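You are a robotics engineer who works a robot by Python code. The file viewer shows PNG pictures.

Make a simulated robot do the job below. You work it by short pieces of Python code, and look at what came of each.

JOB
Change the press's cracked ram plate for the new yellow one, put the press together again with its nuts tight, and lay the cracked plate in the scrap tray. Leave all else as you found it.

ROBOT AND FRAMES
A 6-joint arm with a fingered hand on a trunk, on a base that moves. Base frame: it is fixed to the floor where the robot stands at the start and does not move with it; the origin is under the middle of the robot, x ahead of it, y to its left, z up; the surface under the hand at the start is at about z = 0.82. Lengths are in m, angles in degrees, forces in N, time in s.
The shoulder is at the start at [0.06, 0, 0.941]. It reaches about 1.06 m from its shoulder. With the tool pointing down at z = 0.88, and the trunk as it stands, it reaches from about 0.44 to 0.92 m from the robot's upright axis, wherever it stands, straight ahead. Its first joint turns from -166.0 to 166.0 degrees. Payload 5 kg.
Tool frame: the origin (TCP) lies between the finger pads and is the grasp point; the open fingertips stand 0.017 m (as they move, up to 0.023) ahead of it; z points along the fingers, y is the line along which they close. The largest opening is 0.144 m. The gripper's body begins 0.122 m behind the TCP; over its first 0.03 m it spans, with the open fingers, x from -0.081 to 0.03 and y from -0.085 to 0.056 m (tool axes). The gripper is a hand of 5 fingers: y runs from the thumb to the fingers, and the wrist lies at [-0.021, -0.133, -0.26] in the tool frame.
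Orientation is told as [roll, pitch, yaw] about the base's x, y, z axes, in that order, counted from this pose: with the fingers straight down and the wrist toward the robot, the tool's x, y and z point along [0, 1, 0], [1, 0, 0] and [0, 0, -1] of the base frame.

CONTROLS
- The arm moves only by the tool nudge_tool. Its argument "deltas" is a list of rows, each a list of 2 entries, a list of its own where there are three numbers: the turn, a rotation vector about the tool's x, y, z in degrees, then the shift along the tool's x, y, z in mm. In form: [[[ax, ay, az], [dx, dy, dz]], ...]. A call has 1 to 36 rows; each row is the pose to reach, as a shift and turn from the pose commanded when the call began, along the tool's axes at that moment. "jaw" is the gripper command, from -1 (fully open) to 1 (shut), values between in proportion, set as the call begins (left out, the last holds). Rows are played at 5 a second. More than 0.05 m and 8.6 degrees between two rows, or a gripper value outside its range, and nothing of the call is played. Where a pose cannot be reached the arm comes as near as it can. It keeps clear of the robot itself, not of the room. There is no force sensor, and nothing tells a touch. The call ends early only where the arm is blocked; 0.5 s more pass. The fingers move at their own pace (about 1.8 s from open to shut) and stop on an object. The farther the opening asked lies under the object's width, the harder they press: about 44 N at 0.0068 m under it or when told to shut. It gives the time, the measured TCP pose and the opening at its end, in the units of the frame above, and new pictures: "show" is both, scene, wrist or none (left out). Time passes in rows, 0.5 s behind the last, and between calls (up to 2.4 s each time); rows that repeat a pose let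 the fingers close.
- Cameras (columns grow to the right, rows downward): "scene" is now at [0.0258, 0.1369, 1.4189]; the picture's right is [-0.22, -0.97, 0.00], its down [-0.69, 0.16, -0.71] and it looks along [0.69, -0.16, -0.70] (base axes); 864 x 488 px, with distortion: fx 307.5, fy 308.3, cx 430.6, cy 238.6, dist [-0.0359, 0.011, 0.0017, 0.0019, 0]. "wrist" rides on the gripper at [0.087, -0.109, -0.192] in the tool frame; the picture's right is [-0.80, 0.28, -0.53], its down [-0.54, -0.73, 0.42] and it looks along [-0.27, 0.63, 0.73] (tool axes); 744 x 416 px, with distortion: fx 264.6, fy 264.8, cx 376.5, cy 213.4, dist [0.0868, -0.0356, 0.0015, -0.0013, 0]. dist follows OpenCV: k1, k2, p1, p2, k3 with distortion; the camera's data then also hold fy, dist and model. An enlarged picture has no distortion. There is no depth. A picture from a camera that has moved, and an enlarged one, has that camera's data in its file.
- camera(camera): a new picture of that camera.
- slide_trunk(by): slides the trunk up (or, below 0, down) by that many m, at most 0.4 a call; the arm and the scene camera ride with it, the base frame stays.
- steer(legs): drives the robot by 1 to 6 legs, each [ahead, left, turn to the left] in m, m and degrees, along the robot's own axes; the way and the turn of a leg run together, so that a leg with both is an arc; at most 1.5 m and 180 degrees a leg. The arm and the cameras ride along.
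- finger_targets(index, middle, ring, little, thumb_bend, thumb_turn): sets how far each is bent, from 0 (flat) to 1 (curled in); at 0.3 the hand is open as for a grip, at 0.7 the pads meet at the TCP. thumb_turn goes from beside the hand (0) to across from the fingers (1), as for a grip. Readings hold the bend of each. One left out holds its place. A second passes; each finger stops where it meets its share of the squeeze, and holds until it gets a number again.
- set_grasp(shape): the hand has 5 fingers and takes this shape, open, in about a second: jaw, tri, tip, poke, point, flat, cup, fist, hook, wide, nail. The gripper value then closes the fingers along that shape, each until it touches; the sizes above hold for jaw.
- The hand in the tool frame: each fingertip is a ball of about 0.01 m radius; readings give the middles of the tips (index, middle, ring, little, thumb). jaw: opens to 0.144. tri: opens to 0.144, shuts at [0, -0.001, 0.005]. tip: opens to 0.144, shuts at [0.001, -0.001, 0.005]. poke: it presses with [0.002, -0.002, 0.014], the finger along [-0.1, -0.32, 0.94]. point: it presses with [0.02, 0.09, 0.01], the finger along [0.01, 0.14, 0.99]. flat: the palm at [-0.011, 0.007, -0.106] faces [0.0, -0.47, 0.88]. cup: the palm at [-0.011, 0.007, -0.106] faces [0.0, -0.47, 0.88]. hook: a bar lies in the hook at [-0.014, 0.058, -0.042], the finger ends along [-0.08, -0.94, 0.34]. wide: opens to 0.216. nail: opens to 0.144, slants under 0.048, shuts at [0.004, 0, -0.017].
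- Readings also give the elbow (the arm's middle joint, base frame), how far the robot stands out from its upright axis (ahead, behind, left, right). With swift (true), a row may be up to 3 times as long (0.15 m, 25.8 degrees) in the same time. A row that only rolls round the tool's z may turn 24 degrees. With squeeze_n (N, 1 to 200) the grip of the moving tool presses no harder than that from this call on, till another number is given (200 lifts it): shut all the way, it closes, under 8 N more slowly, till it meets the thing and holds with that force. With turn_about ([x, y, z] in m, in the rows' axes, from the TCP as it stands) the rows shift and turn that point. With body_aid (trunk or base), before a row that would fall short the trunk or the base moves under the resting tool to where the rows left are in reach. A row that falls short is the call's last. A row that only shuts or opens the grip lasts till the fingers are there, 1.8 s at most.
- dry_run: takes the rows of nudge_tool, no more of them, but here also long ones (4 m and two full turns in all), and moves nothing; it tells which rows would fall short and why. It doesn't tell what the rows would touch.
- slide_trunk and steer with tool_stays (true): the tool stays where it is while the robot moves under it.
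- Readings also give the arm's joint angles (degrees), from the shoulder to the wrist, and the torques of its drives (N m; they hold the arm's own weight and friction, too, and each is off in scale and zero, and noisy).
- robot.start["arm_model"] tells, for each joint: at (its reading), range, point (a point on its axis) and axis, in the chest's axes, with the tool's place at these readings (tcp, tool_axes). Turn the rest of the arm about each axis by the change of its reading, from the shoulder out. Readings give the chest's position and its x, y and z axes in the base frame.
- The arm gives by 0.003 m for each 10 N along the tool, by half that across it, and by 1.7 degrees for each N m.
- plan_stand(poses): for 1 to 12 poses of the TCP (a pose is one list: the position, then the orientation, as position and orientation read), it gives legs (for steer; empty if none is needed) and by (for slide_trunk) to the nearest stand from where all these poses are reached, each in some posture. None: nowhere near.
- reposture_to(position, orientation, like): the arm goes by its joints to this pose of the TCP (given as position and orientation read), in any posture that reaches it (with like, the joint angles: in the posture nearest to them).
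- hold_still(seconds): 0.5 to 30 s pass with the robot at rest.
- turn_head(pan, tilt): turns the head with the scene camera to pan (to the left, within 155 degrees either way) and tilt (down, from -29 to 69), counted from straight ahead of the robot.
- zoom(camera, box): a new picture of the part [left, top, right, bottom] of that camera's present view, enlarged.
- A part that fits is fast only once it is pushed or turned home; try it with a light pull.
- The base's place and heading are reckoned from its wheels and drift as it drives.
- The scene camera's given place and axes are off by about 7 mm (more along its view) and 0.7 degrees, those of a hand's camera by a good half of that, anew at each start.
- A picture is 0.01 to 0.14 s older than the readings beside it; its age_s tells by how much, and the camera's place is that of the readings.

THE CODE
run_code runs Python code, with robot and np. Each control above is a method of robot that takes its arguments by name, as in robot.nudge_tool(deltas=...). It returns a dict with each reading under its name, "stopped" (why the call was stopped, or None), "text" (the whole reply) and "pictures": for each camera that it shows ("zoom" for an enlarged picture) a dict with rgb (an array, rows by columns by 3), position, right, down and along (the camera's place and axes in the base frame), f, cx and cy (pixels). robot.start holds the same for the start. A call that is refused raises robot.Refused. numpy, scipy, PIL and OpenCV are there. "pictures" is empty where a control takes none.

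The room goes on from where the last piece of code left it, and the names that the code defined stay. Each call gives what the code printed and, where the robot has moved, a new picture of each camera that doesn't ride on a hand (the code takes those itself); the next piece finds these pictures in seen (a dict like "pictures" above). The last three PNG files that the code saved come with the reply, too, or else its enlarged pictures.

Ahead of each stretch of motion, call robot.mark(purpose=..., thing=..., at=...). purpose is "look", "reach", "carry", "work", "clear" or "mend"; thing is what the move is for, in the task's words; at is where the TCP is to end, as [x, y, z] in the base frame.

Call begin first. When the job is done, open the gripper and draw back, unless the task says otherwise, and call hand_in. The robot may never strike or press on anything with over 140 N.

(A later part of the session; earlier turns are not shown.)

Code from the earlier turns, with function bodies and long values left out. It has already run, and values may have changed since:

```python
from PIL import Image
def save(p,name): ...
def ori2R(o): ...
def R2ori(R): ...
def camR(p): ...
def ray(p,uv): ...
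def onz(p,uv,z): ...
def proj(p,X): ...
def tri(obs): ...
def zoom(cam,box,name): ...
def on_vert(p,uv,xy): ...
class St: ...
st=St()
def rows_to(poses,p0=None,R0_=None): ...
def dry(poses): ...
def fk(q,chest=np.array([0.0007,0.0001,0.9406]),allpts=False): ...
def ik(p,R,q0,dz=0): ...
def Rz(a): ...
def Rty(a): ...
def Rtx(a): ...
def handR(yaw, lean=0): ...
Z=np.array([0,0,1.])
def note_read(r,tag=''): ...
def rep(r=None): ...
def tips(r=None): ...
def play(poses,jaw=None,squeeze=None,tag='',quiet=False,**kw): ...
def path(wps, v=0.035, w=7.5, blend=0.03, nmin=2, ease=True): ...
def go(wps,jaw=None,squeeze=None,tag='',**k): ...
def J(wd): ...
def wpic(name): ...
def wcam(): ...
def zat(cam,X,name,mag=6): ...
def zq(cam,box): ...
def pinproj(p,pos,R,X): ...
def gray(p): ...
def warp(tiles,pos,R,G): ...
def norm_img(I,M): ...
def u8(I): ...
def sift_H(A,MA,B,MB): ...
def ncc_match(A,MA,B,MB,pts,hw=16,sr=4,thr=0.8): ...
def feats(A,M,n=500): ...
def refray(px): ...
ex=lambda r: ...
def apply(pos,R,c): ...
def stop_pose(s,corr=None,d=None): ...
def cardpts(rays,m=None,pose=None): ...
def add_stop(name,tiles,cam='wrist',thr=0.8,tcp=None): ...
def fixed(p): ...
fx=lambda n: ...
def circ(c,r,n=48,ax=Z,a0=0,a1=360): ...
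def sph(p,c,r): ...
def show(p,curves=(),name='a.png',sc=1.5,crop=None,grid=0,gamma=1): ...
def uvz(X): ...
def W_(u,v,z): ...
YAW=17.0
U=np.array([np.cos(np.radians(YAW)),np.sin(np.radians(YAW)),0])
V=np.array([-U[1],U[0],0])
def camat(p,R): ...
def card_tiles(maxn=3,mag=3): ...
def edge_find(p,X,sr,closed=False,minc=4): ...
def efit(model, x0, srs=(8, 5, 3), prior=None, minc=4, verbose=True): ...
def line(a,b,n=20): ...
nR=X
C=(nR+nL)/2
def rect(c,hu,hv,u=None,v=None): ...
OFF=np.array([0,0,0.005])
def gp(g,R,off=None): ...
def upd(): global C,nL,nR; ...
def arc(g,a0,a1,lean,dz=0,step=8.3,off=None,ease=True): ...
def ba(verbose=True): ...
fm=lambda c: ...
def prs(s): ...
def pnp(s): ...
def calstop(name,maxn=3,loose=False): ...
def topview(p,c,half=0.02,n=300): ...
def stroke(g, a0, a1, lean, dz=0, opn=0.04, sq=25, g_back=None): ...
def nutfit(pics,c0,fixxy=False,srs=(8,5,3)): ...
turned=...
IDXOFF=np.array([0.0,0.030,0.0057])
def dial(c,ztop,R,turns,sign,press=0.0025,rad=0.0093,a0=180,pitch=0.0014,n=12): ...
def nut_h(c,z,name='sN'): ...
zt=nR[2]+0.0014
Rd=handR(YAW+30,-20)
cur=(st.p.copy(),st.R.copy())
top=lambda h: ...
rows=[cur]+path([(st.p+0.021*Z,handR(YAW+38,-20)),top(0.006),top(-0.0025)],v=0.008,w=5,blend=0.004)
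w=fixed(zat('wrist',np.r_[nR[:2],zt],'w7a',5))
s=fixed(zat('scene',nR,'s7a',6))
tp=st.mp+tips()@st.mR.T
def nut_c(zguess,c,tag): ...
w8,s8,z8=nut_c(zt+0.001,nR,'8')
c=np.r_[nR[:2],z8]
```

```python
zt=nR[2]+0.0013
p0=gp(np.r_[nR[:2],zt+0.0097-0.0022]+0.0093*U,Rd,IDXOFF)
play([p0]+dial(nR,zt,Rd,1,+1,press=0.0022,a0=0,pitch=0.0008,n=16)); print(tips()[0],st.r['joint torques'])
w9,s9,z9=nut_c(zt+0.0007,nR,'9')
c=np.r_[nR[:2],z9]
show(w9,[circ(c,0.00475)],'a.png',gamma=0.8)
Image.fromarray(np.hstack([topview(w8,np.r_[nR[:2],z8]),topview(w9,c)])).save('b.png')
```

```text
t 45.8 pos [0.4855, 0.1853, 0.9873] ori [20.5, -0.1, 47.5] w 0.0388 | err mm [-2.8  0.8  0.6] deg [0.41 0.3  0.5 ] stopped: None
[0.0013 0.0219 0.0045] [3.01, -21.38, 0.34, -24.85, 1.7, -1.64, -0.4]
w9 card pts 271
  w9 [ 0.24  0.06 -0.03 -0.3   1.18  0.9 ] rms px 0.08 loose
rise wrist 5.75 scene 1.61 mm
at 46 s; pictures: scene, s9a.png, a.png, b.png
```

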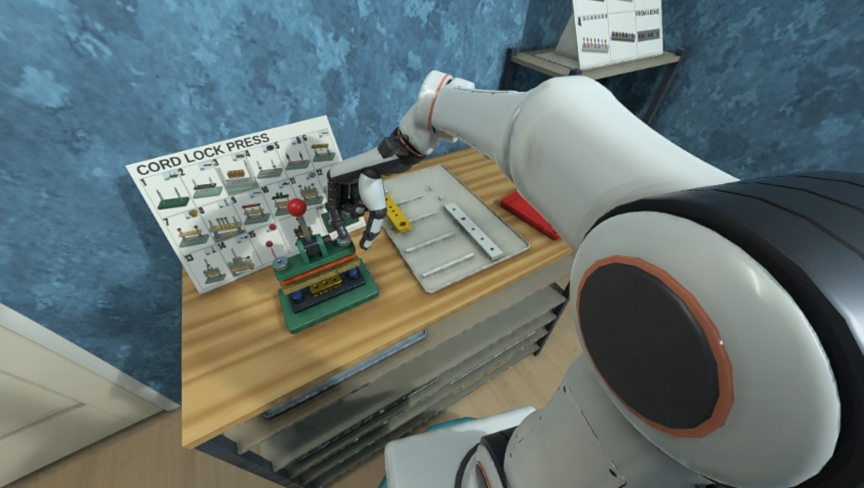

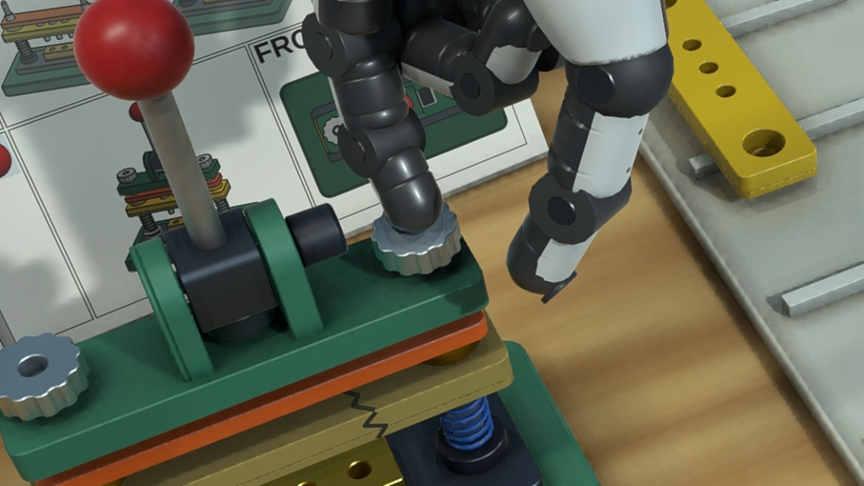

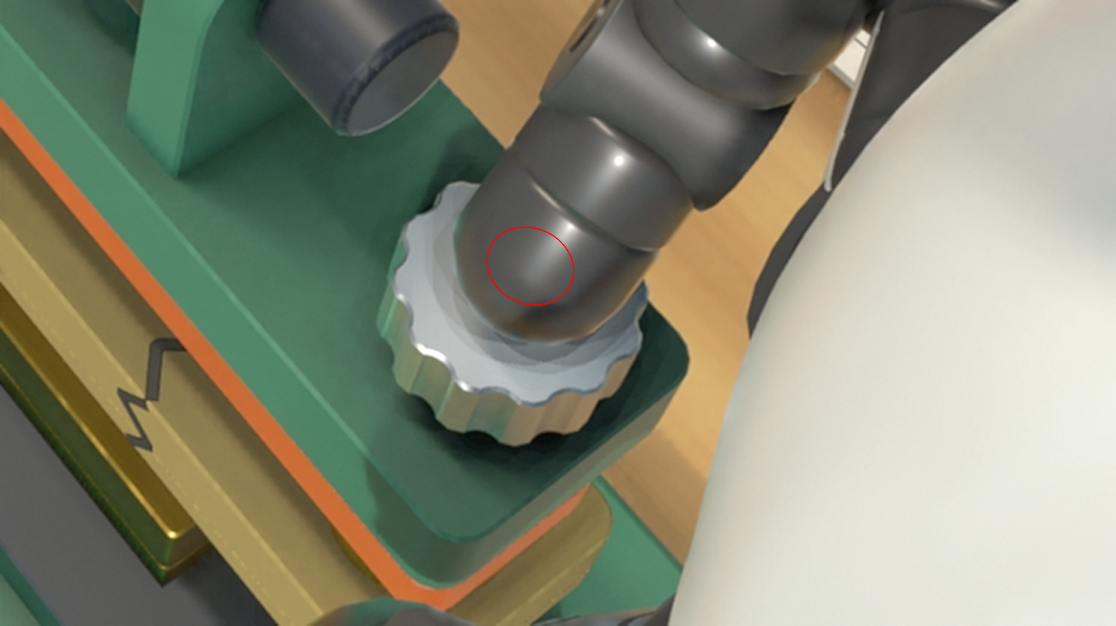

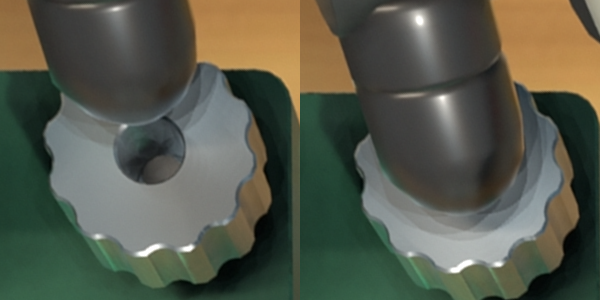

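```python
robot.mark(purpose='work',thing='right nut of the press',at=[float(x) for x in nR])
zt=nR[2]+0.0013; g=np.r_[nR[:2],zt-0.0035]
Rs=handR(YAW-45,-20)
go([(st.p+0.009*Z,st.R),gp(g+0.024*Z,handR(YAW-15,-20)),gp(g+0.018*Z,handR(YAW-40,-20)),gp(g,Rs)],v=0.01,w=8,blend=0.005,jaw=J(0.040))
calstop('w10',2); upd(); w=fixed(zat('wrist',np.r_[nR[:2],zt],'w10a',6)); print('rise',nutfit([w],np.r_[nR[:2],zt],True)[2]-nR[2])
p0=gp(g,Rs)
play([p0,p0,p0]+arc(g,-45,45,-20,dz=0.0025,step=8.5),jaw=1,squeeze=15); print(tips()[[0,4]],st.r['joint torques'])
w,s,z=nut_c(nR[2]+0.002,nR,'11')
c=np.r_[nR[:2],z]
show(w,[circ(c,0.00475)],'a.png',gamma=0.8); show(s,[circ(c,0.00475)],'b.png',gamma=0.8)
```

```text
t 49.1 pos [0.4978, 0.2039, 0.9744] ori [20.2, -0.1, -28.2] w 0.0435 | err mm [0.2 0.3 0.1] deg [ 0.13 -0.18 -0.2 ] stopped: None
w10 card pts 241
scene [ 0.01  0.27 -0.06 -0.8   5.05 19.67] sd [0.17 0.16 0.18 2.48 2.68 2.5 ]
wrist [ 0.11  0.13 -0.06  2.66  5.14 -2.82] sd [0.1  0.11 0.17 1.08 0.88 2.63]
  w9 [ 0.24  0.08 -0.02 -0.68  1.07  0.91] rms px 0.08 loose
  w10 [ 0.   -0.05 -0.11 -0.63  0.13  0.14] rms px 0.1 
nR [0.498  0.2048 0.9719] nL [0.4618 0.323  0.9721] 0.12369204414013911 17.028943708294275
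rise 0.0016949314156936568
t 53.5 pos [0.5004, 0.2037, 0.9752] ori [19.7, 0.2, 61.9] w 0.0198 | err mm [ 0.4 -0.6 -1.6] deg [-0.32 -0.17 -0.1 ] stopped: None
[[ 0.0012  0.0204  0.0057]
 [-0.0005 -0.0212  0.0037]] [-0.11, -30.61, 0.37, -24.81, 3.99, 1.73, 0.16]
w11 card pts 236
  w11 [ 0.28  0.21 -0.12 -0.25  0.57  1.57] rms px 0.08 loose
rise wrist 1.66 scene 2.36 mm
at 54 s; pictures: scene, s11a.png, a.png, b.png
```

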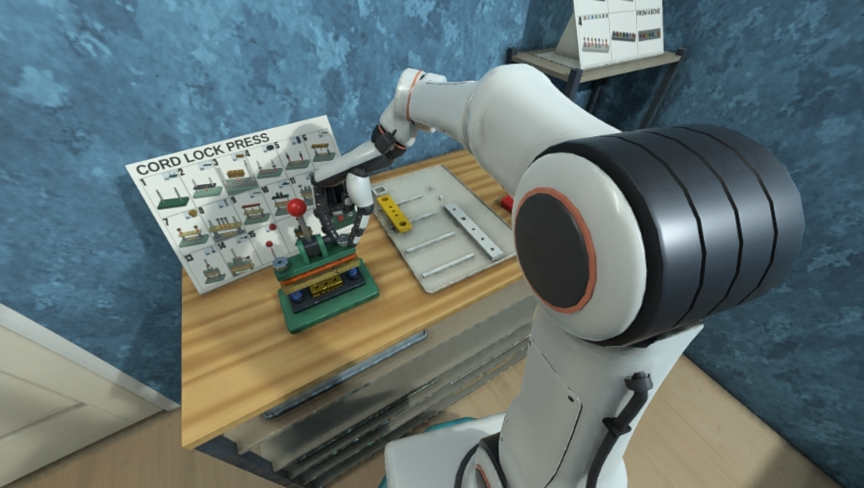

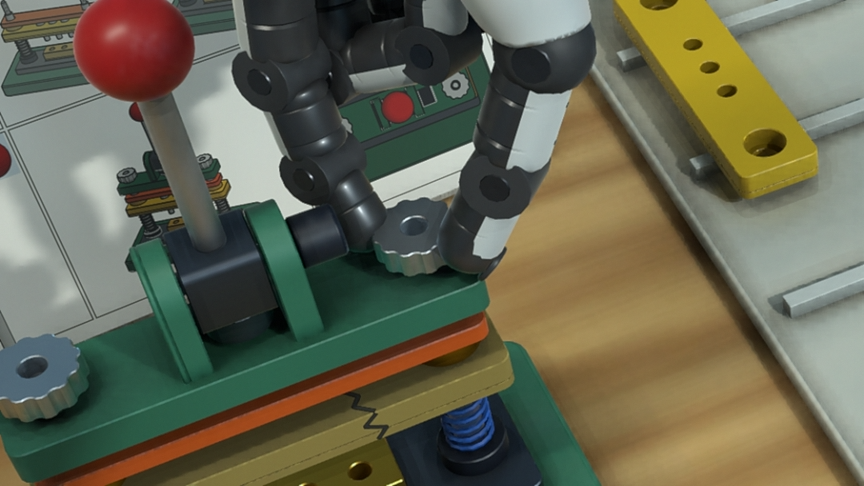

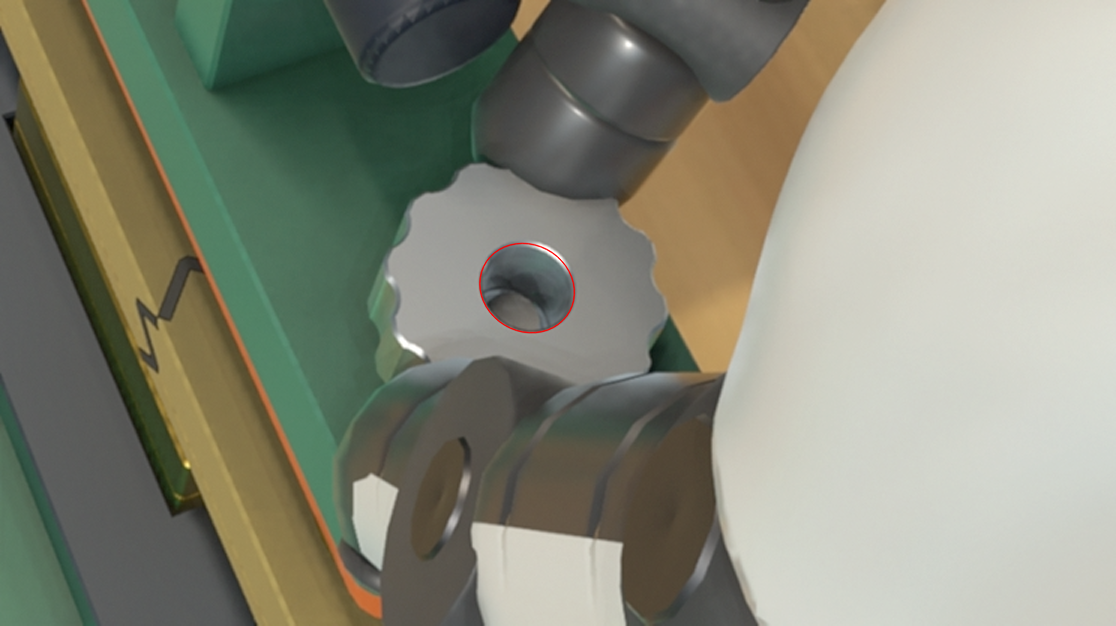

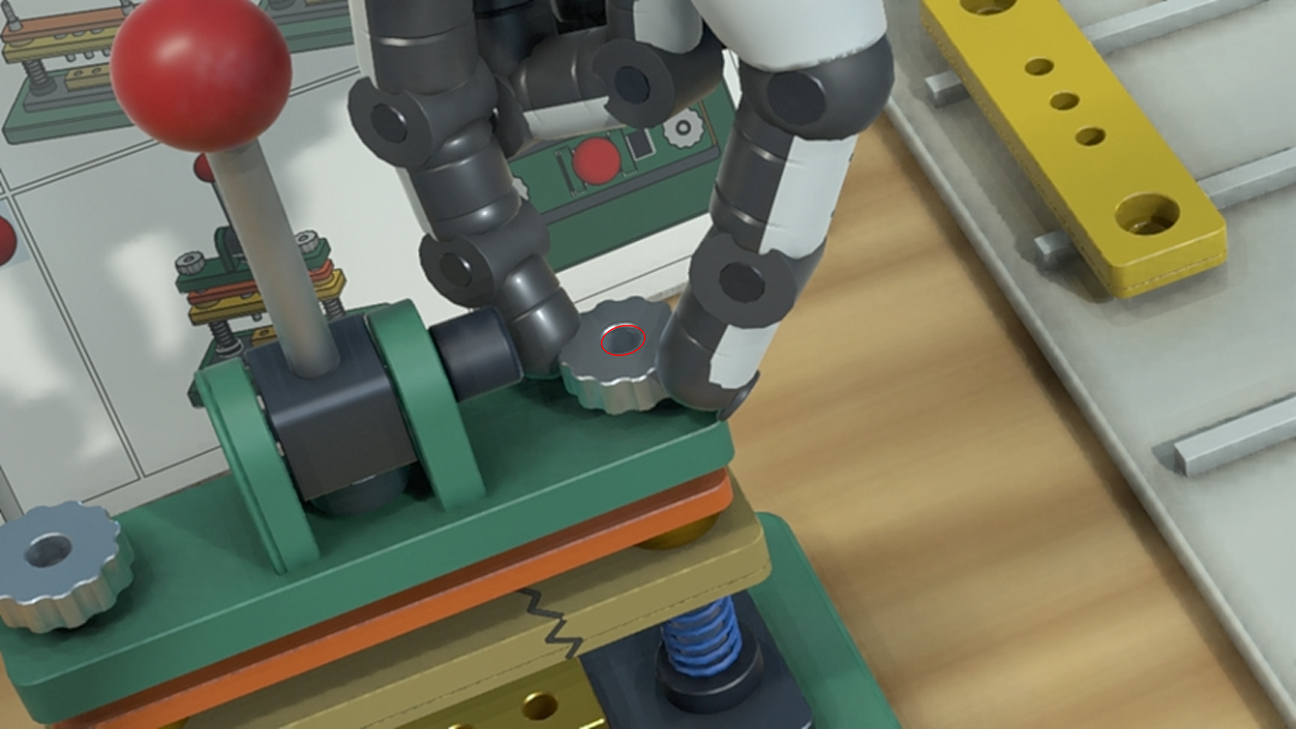

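```python
def stroke(g,a0,a1,lean,dz=0,opn=0.040,sq=15,off=None):
    cur=(st.p.copy(),st.R.copy())
    play([cur]+arc(g,a1,a0,lean,step=8.5,off=off),jaw=J(opn),quiet=True)
    if st.bad: return
    p0=gp(g,handR(YAW+a0,lean),off)
    play([p0]+arc(g,a0,a1,lean,dz=dz,step=8.5,off=off),jaw=1,squeeze=sq,quiet=True)
def status(): return 't %.0f err %s w %.4f tips %s'%(st.r['clock'],((st.mp-st.p)*1000).round(1),st.r['width'],(tips()[[0,4]]*1000).round(1).tolist())
rise=0.0022; hist=[]
for k in range(6):
    stroke(nR+(rise-0.0038)*Z,-45,45,-20,dz=0.0022)
    if st.bad: break
    z,s=nut_h(nR,nR[2]+rise+0.0008); new=z-nR[2]; print(k,'rise %.2f'%(new*1000),status())
    jump=new-rise; rise=new
    if jump>0.0013: break
w,s,z=nut_c(nR[2]+rise,nR,'12')
c=np.r_[nR[:2],z]
show(w,[circ(c,0.00475)],'a.png',gamma=0.8); show(s,[circ(c,0.00475)],'b.png',gamma=0.8)
```

```text
0 rise 2.72 t 62 err [ 0.4 -1.5 -1.8] w 0.0256 tips [[-0.2, 23.3, 4.5], [0.4, -21.4, 4.4]]
1 rise 3.13 t 69 err [ 1.6  0.4 -1.1] w 0.0243 tips [[0.3, 21.8, 4.8], [0.2, -22.2, 4.4]]
2 rise 3.37 t 77 err [ 0.8 -1.4 -1.3] w 0.0232 tips [[0.1, 21.4, 6.3], [0.2, -21.7, 3.4]]
3 rise 3.27 t 85 err [ 0.8 -0.9 -2.8] w 0.0205 tips [[1.6, 20.4, 5.5], [-0.2, -22.2, 4.3]]
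4 rise 3.19 t 93 err [ 1.  -1.1 -1.2] w 0.0234 tips [[0.0, 21.7, 5.4], [0.2, -22.4, 4.1]]
5 rise 4.41 t 101 err [ 1.5  0.9 -0.9] w 0.0201 tips [[-0.6, 20.5, 5.0], [-0.5, -21.8, 4.2]]
w12 card pts 235
  w12 [ 0.19  0.17  0.18 -0.97  1.4   0.76] rms px 0.08 loose
rise wrist 3.63 scene 4.42 mm
at 101 s; pictures: scene, s12a.png, a.png, b.png
```

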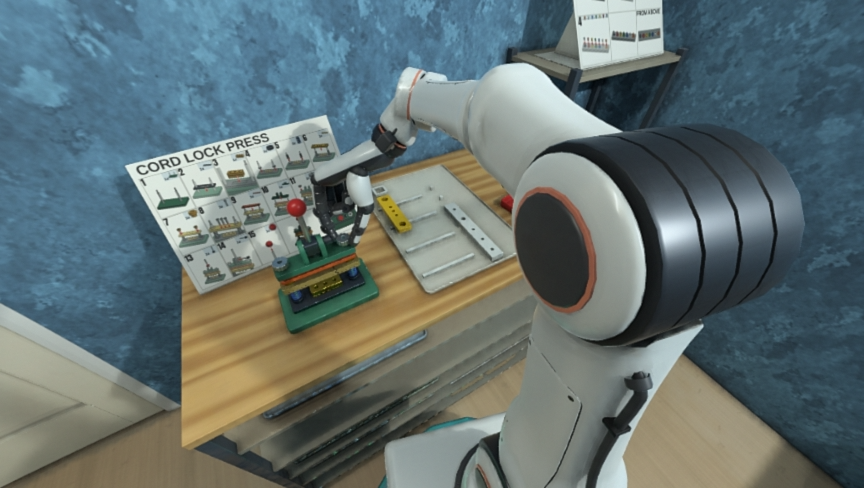

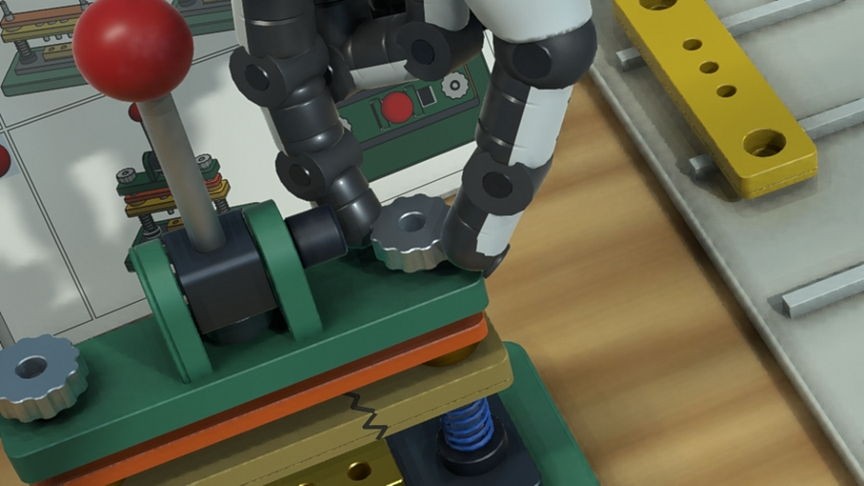

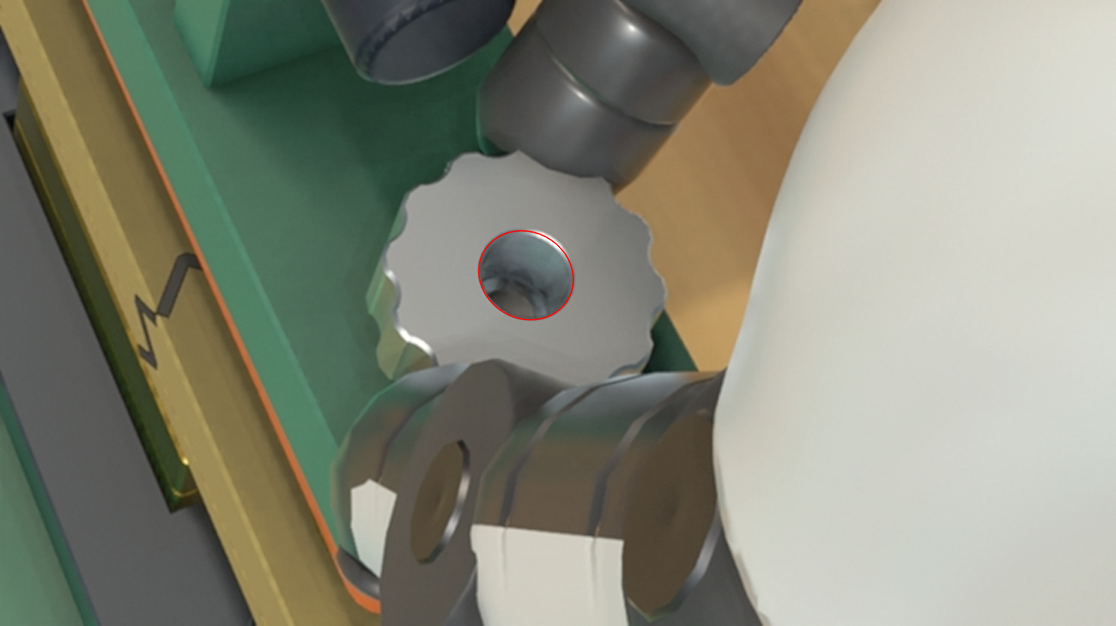

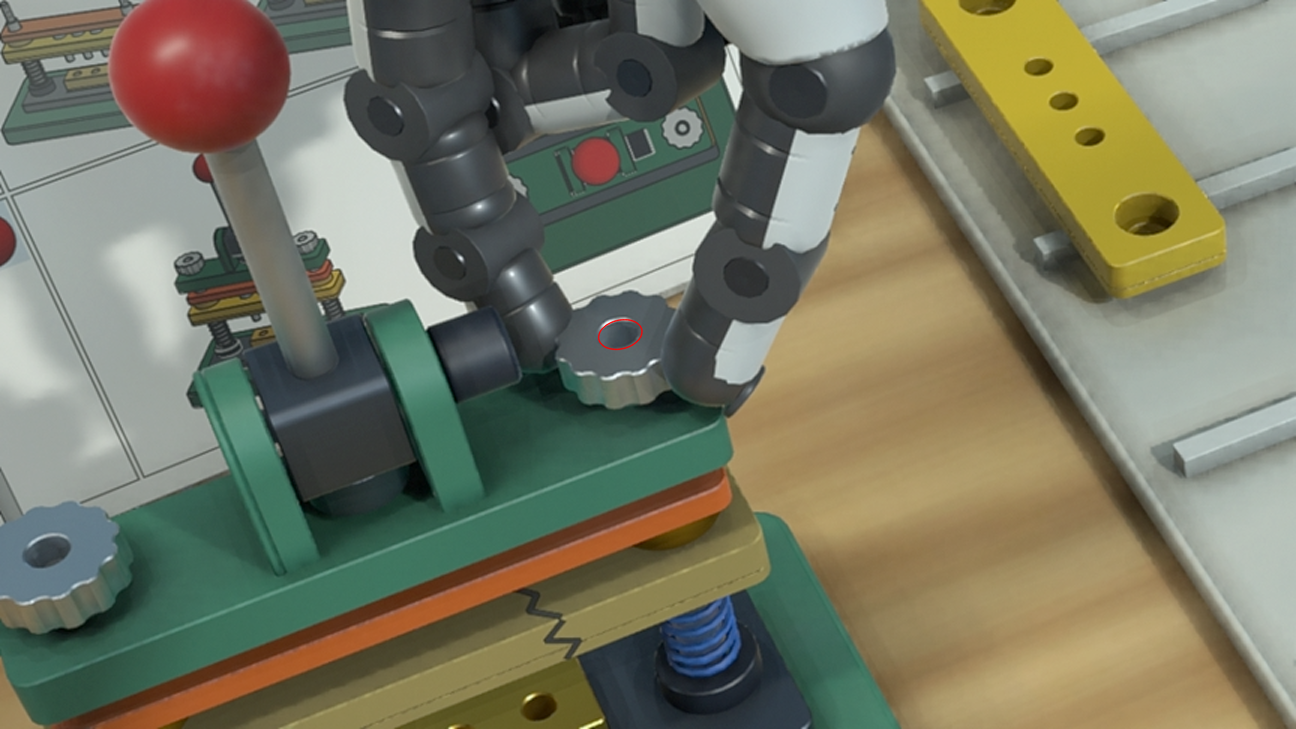

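```python
play([(st.p+0.0012*Z,st.R),(st.p+0.0025*Z,st.R)]); print(status())
w,s,z=nut_c(nR[2]+0.005,nR,'13')
c=np.r_[nR[:2],z]
show(w,[circ(c,0.00475)],'a.png',gamma=0.8)
```

```text
t 101.3 pos [0.5002, 0.2027, 0.9779] ori [19.8, -0.1, 62.4] w 0.0201 | err mm [ 0.7 -1.3 -2.8] deg [-0.   -0.22  0.4 ] stopped: None
t 101 err [ 0.7 -1.3 -2.8] w 0.0201 tips [[-0.6, 20.5, 5.0], [-0.5, -21.8, 4.2]]
w13 card pts 235
  w13 [ 0.23  0.17 -0.06 -0.47 -0.37  0.22] rms px 0.08 loose
rise wrist 3.72 scene 4.37 mm
at 101 s; pictures: scene, w13a.png, s13a.png, a.png
```

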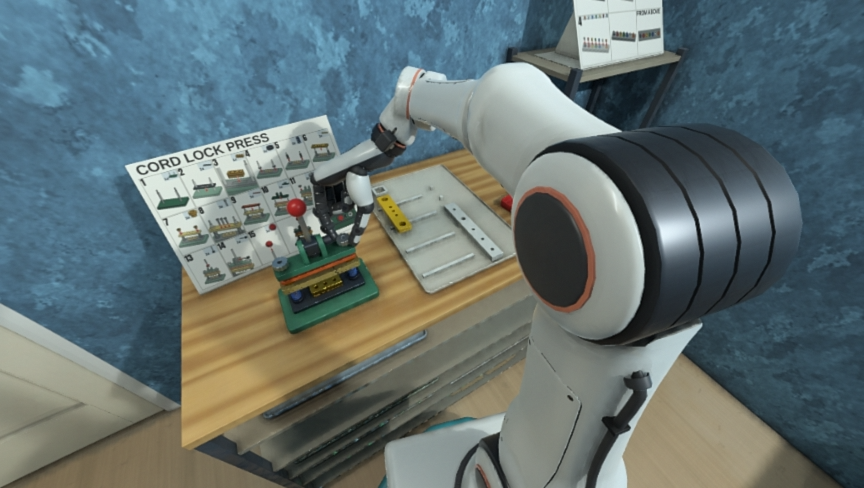

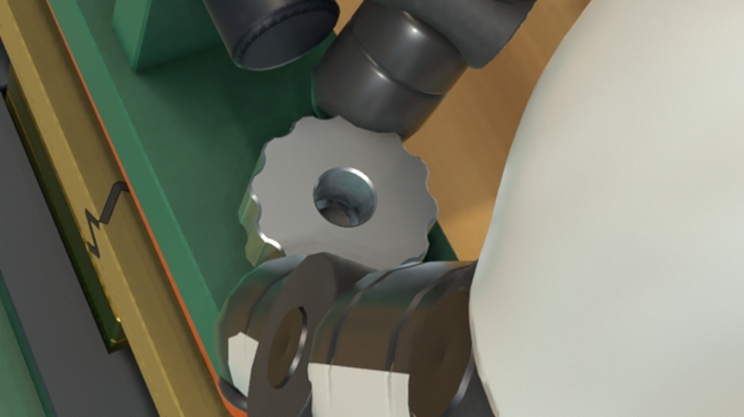

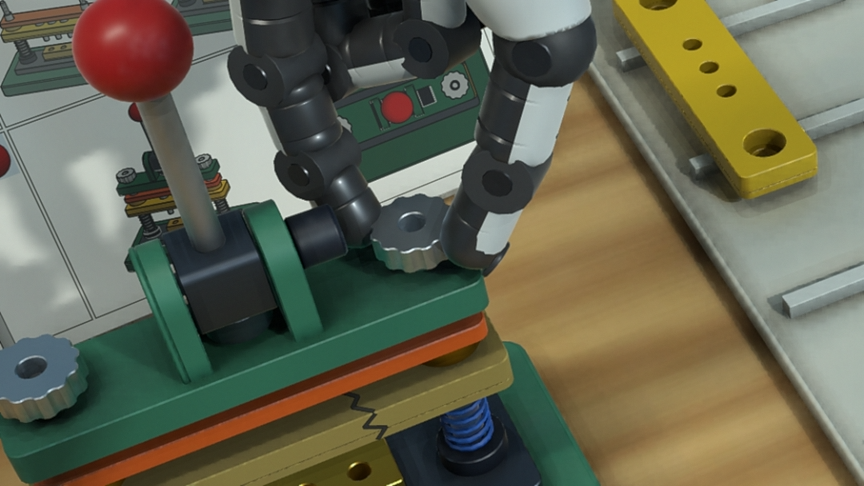

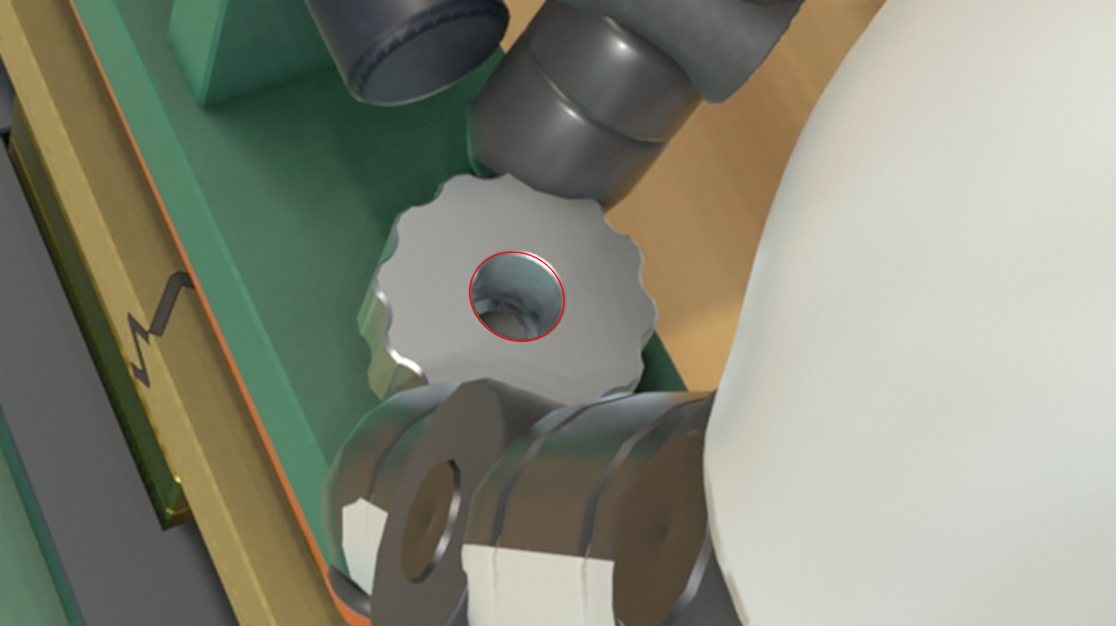

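```python
import io,contextlib
def quiet(f,*a,**k):
    with contextlib.redirect_stdout(io.StringIO()): return f(*a,**k)
CNT=[100]
def rise_both(c,guess,scene=True):
    CNT[0]+=1; tag=str(CNT[0])
    s_=quiet(calstop,'w'+tag,2,loose=True); w=fixed(zat('wrist',c+guess*Z,'wN',6))
    if s_ is not None: s_.pop('tiles',None)
    a=nutfit([w],c+guess*Z,True)[2]-c[2]; b=np.nan; s=None
    if scene: s=fixed(zat('scene',c,'sN',6)); b=nutfit([s],c+guess*Z,True)[2]-c[2]
    return a,b,w,s
rise=0.0040
for k in range(6):
    stroke(nR+(rise-0.0040)*Z,-45,45,-20,dz=0.0028)
    if st.bad: break
    a,b,w,s=rise_both(nR,rise+0.001); new=(a+b)/2; print(k,'rise %.2f %.2f'%(a*1000,b*1000),status())
    jump=new-rise; rise=new
    if jump>0.0012: break
c=nR+rise*Z
show(w,[circ(c,0.00475)],'a.png',gamma=0.8); show(s,[circ(c,0.00475)],'b.png',gamma=0.8)
```

```text
0 rise 3.99 4.41 t 109 err [-0.4 -0.2 -1.5] w 0.0214 tips [[-0.1, 21.1, 6.6], [-1.7, -22.4, 4.9]]
1 rise 4.33 4.54 t 117 err [ 0.6 -0.3 -2.4] w 0.0241 tips [[-0.1, 21.6, 6.1], [0.0, -20.3, 3.8]]
2 rise 4.78 5.26 t 125 err [ 2.3 -0.4 -1.8] w 0.0250 tips [[0.3, 22.1, 5.7], [0.2, -21.5, 2.7]]
3 rise 8.72 7.75 t 132 err [ 0.5  0.4 -1.3] w 0.0227 tips [[0.6, 20.9, 6.2], [0.3, -22.1, 3.7]]
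at 132 s; pictures: scene, sN.png, a.png, b.png
```

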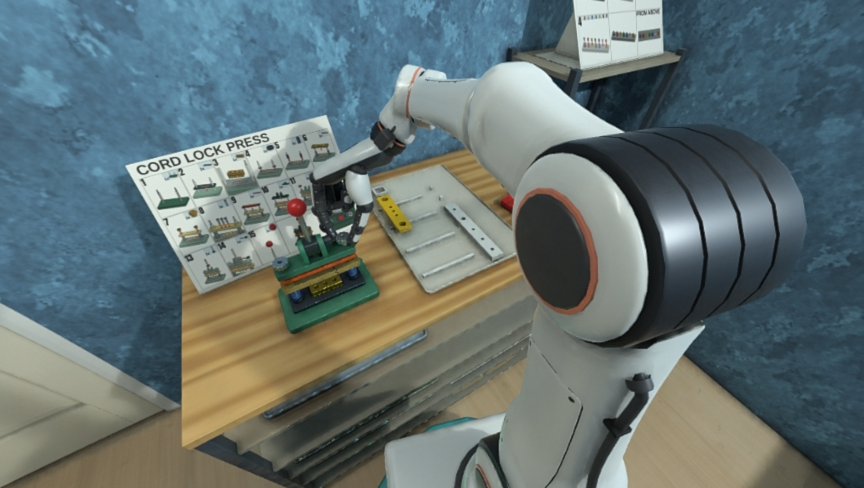

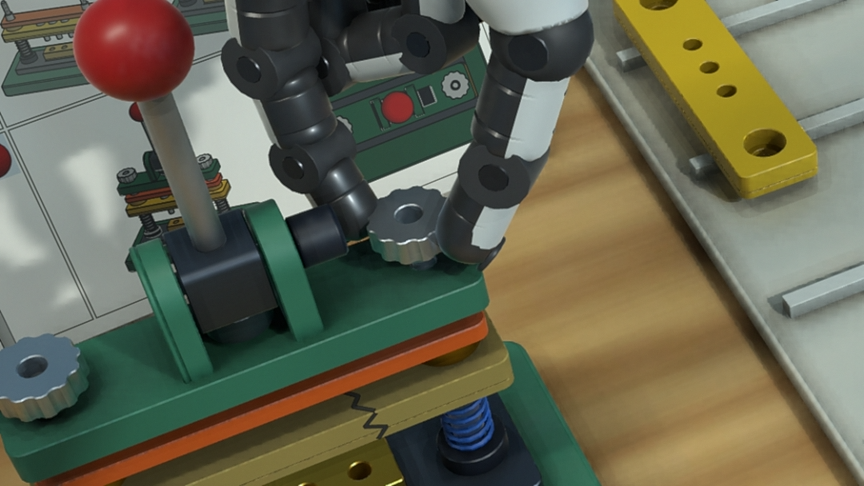

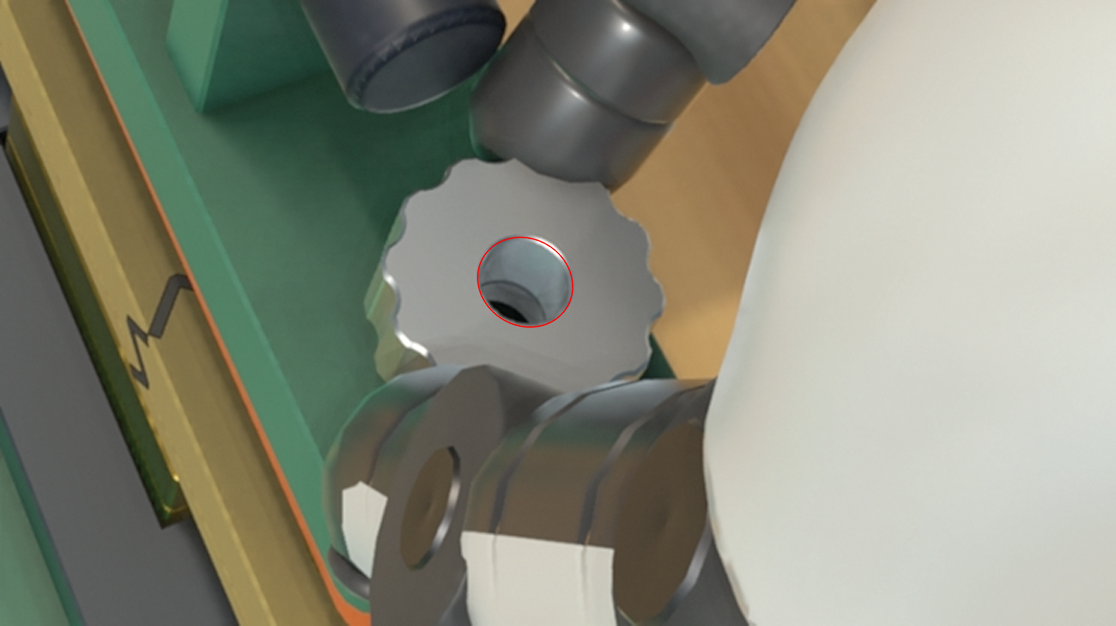

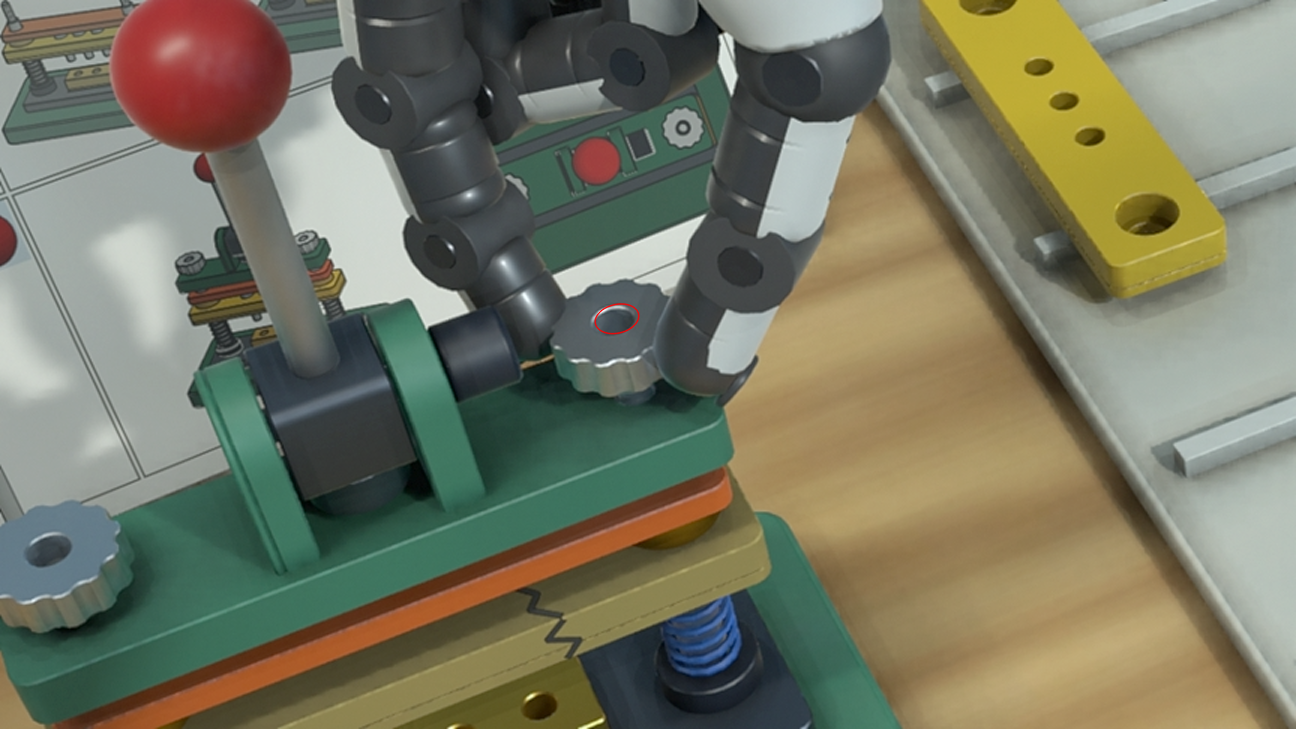

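```python
X,e=tri([(fx('s0d'),(421,74)),(fx('w0c'),(514,110))]); print('bar big hole',X,uvz(X),e)
zb=X[2]
for uv in ((475,130),(525,182),(578,237),(577,280),(636,256)): print(uvz(onz(fx('s0d'),uv,zb)))
print('rail3 L end',uvz(tri([(fx('s0d'),(114,246)),(fx('w0c'),(227,83))])[0]),'R end',uvz(tri([(fx('s0d'),(375,147)),(fx('w0c'),(449,137))])[0]))
print('rail4 L end',uvz(tri([(fx('s0d'),(203,376)),(fx('w0c'),(177,251))])[0]))
for n,s_,w_ in [('far',(243,182),(289,143)),('p1',(286,241),(276,196)),('p2',(307,270),(269,223)),('p3',(329,299),(262,251)),('near',(378,365),(245,315))]:
    X,e=tri([(fx('s0b'),s_),(fx('w0b'),w_)]); print(n,uvz(X),np.round(e,4))
print('card BR',tri([(fx('w1a'),(586,103)),(fx('w0a'),(686,65)),(fx('w0b'),(108,179))])[0])
print('C',uvz(C))
def hm(x):
    zt,hu,hv,th=x; c=np.r_[C[:2],zt]; L=lambda u,v0,v1,dz=0:line(c+u*U+v0*V+dz*Z,c+u*U+v1*V+dz*Z,12)
    return [(fx_['S_press0'],L(-hu,-0.06,0.06)),(fx_['S_press0'],L(hu,0.027,0.038)),(fx_['S_press0'],L(-hu,-0.06,0.06,-th)),
            (fx_['w2b'],L(hu,0.03,0.045)),(fx_['w2b'],L(-hu,0.02,0.07)),(fx_['w1a'],L(-hu,-0.07,-0.01)),(fx_['w1a'],L(hu,-0.052,-0.042)),(fx_['w1a'],L(-hu,-0.07,-0.01,-th)),
            (fx_['w0a'],L(-hu,-0.07,-0.02)),(fx_['w0a'],L(hu,-0.045,-0.038)),(fx_['w0a'],line(c-0.012*U-hv*V,c+0.012*U-hv*V,12)),(fx_['w2b'],line(c-0.014*U+hv*V,c-0.002*U+hv*V,12))]
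fx_={n:fx(n) for n in ('S_press0','w2b','w1a','w0a')}
x=efit(hm,[nR[2]-0.0145,0.0195,0.078,0.014],srs=(8,5,3),minc=2); print(x,x[0]-nR[2]); HP=x
cv=[rect(np.r_[C[:2],x[0]],x[1],x[2]),rect(np.r_[C[:2],x[0]-x[3]],x[1],x[2]),circ(nR-0.011*Z,0.0143)]
show(fx_['S_press0'],cv,'a.png'); show(fx_['w1a'],cv,'b.png'); show(fx_['w0a'],cv,'c.png')
```

```text
bar big hole [ 0.6482 -0.1018  0.8388] [ 0.5901 -0.2869  0.8388] [0.00043353221440558214, 0.00043353221440567256]
[ 0.5414 -0.2857  0.8388]
[ 0.4993 -0.2851  0.8388]
[ 0.4575 -0.2845  0.8388]
[ 0.4363 -0.2673  0.8388]
[ 0.4346 -0.3003  0.8388]
rail3 L end [ 0.5627 -0.0956  0.8353] R end [ 0.5628 -0.2411  0.8306]
rail4 L end [ 0.4738 -0.0942  0.8363]
far [ 0.771  -0.1296  0.8454] [0.0004 0.0004]
p1 [ 0.7294 -0.1291  0.8449] [0.0004 0.0004]
p2 [ 0.709  -0.1285  0.8454] [0.0004 0.0004]
p3 [ 0.6886 -0.128   0.8463] [0.0004 0.0004]
near [ 0.6463 -0.127   0.8468] [0. 0.]
card BR [0.6985 0.1648 0.8217]
C [0.5361 0.1121 0.972 ]
fit: n 142 med|res| 0.5
[0.9575 0.0196 0.0776 0.0142] -0.014362832869299402
at 132 s; pictures: a.png, b.png, c.png
```

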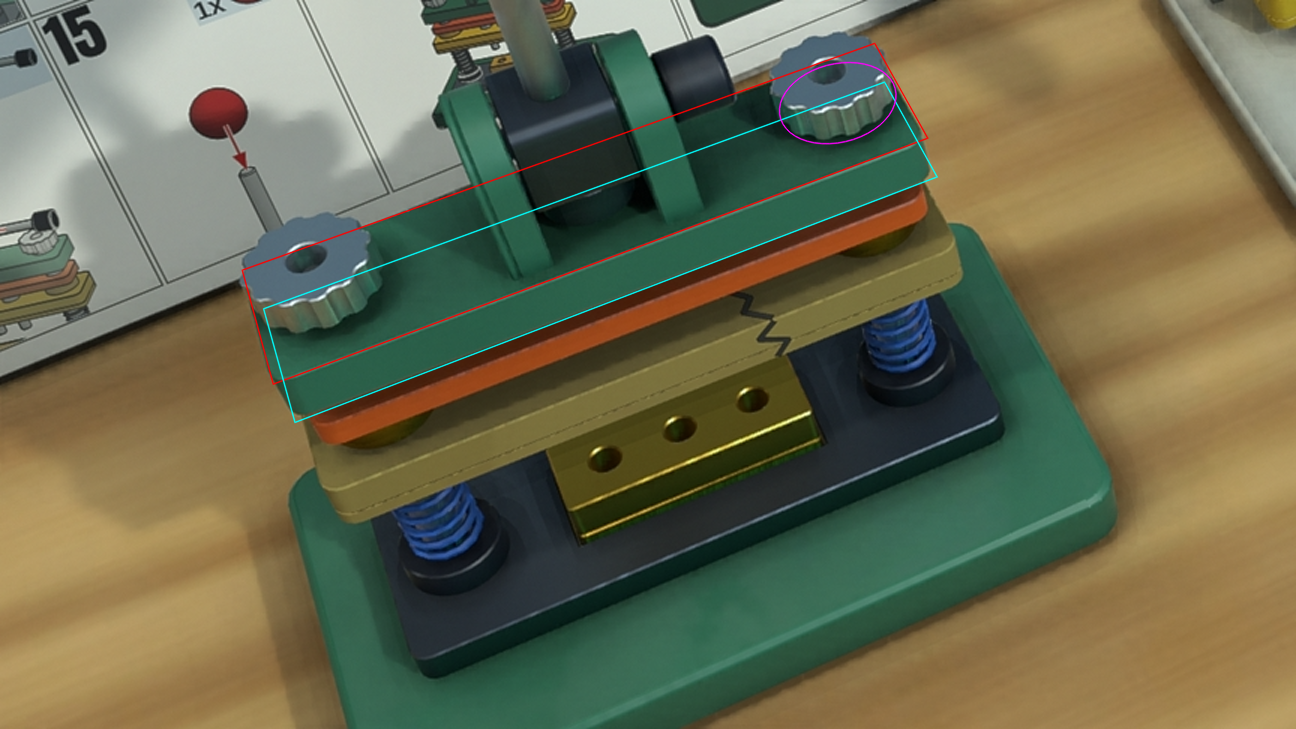

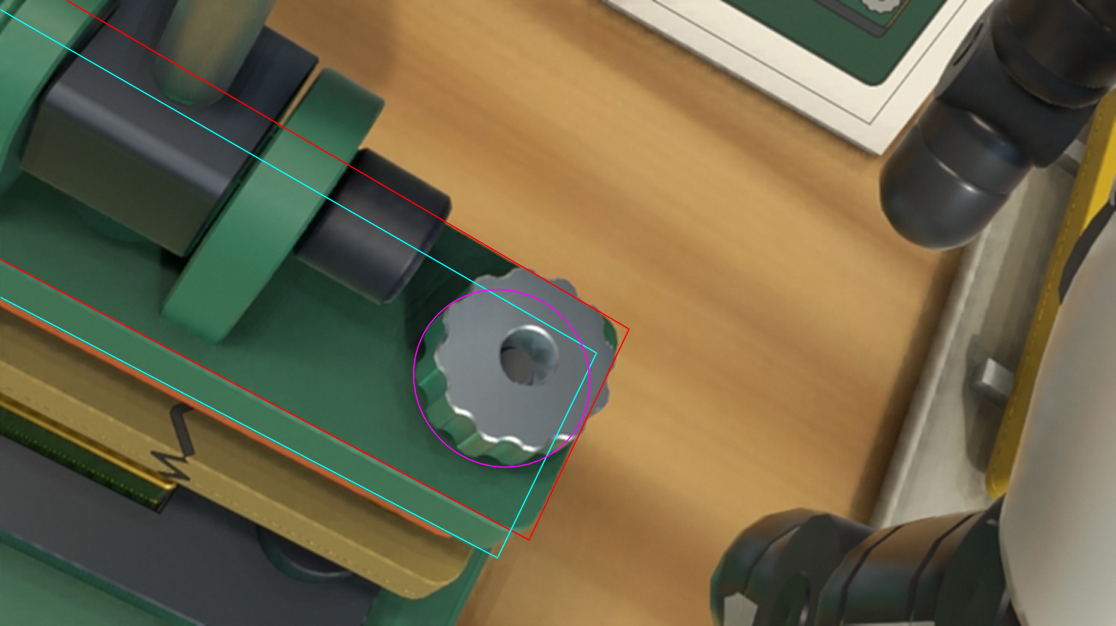

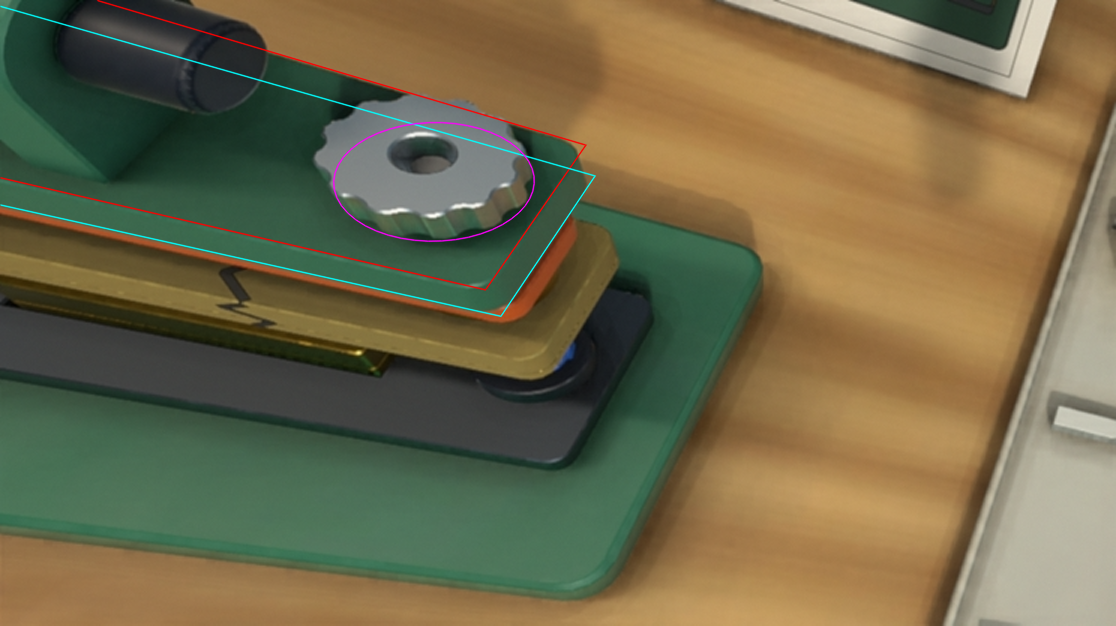

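```python
NUTR_REST=W_(0.520,-0.036,0.820)
robot.mark(purpose='carry',thing='right nut of the press',at=[float(x) for x in NUTR_REST+0.015*Z])
R62=handR(YAW+45,-20); g0=st.p+st.R@OFF
rows=path([gp(g0+0.008*Z,R62)],v=0.004,ease=False)
p_=st.p.copy(); st.p=rows[-1][0]
rows+=path([gp(g0+0.024*Z-0.004*V,R62),gp(g0+0.022*Z-0.07*V,R62),gp(NUTR_REST+0.09*Z,R62),gp(NUTR_REST+0.022*Z,R62)],v=0.028,blend=0.02)
st.p=p_
play(rows); print(status())
calstop('w14'); upd()
c=st.mp+st.mR@OFF+0.0056*Z
w=fixed(zat('wrist',c,'w14a',5)); s=fixed(zat('scene',c,'s14a',6))
c=nutfit([w,s],c,srs=(14,8,4)); print(c,c-(st.mp+st.mR@OFF))
cv=[circ(c,0.00475),circ(c,0.0143),circ(c-0.0095*Z,0.0143),circ(c-0.0144*Z,0.007)]
show(w,cv,'a.png',gamma=0.8); show(s,cv,'b.png',gamma=0.8)
```

```text
t 135.8 pos [0.5102, 0.1166, 0.8456] ori [20.1, 0.2, 61.9] w 0.0222 | err mm [ 0.9 -0.2 -1.1] deg [-0.13  0.18 -0.1 ] stopped: None
t 136 err [ 0.9 -0.2 -1.1] w 0.0222 tips [[0.6, 20.9, 6.2], [0.3, -22.1, 3.7]]
w14 card pts 220
scene [ 0.11  0.26 -0.17  0.07  6.46 20.49] sd [0.09 0.13 0.13 1.67 1.82 1.49]
wrist [ 0.12  0.19 -0.2   2.55  5.41 -1.82] sd [0.06 0.09 0.13 0.62 0.69 0.95]
  w104 [ 0.06 -0.04 -0.08 -0.97  0.91  0.15] rms px 0.07 loose
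  w14 [ 0.01  0.02  0.    0.03 -0.04  0.07] rms px 0.08 
nR [0.4985 0.2041 0.9705] nL [0.4622 0.3226 0.9701] 0.12395162799670661 17.038775610931623
[0.5079 0.1184 0.8423] [-0.0007  0.001   0.0014]
at 136 s; pictures: scene, s14a.png, a.png, b.png
```

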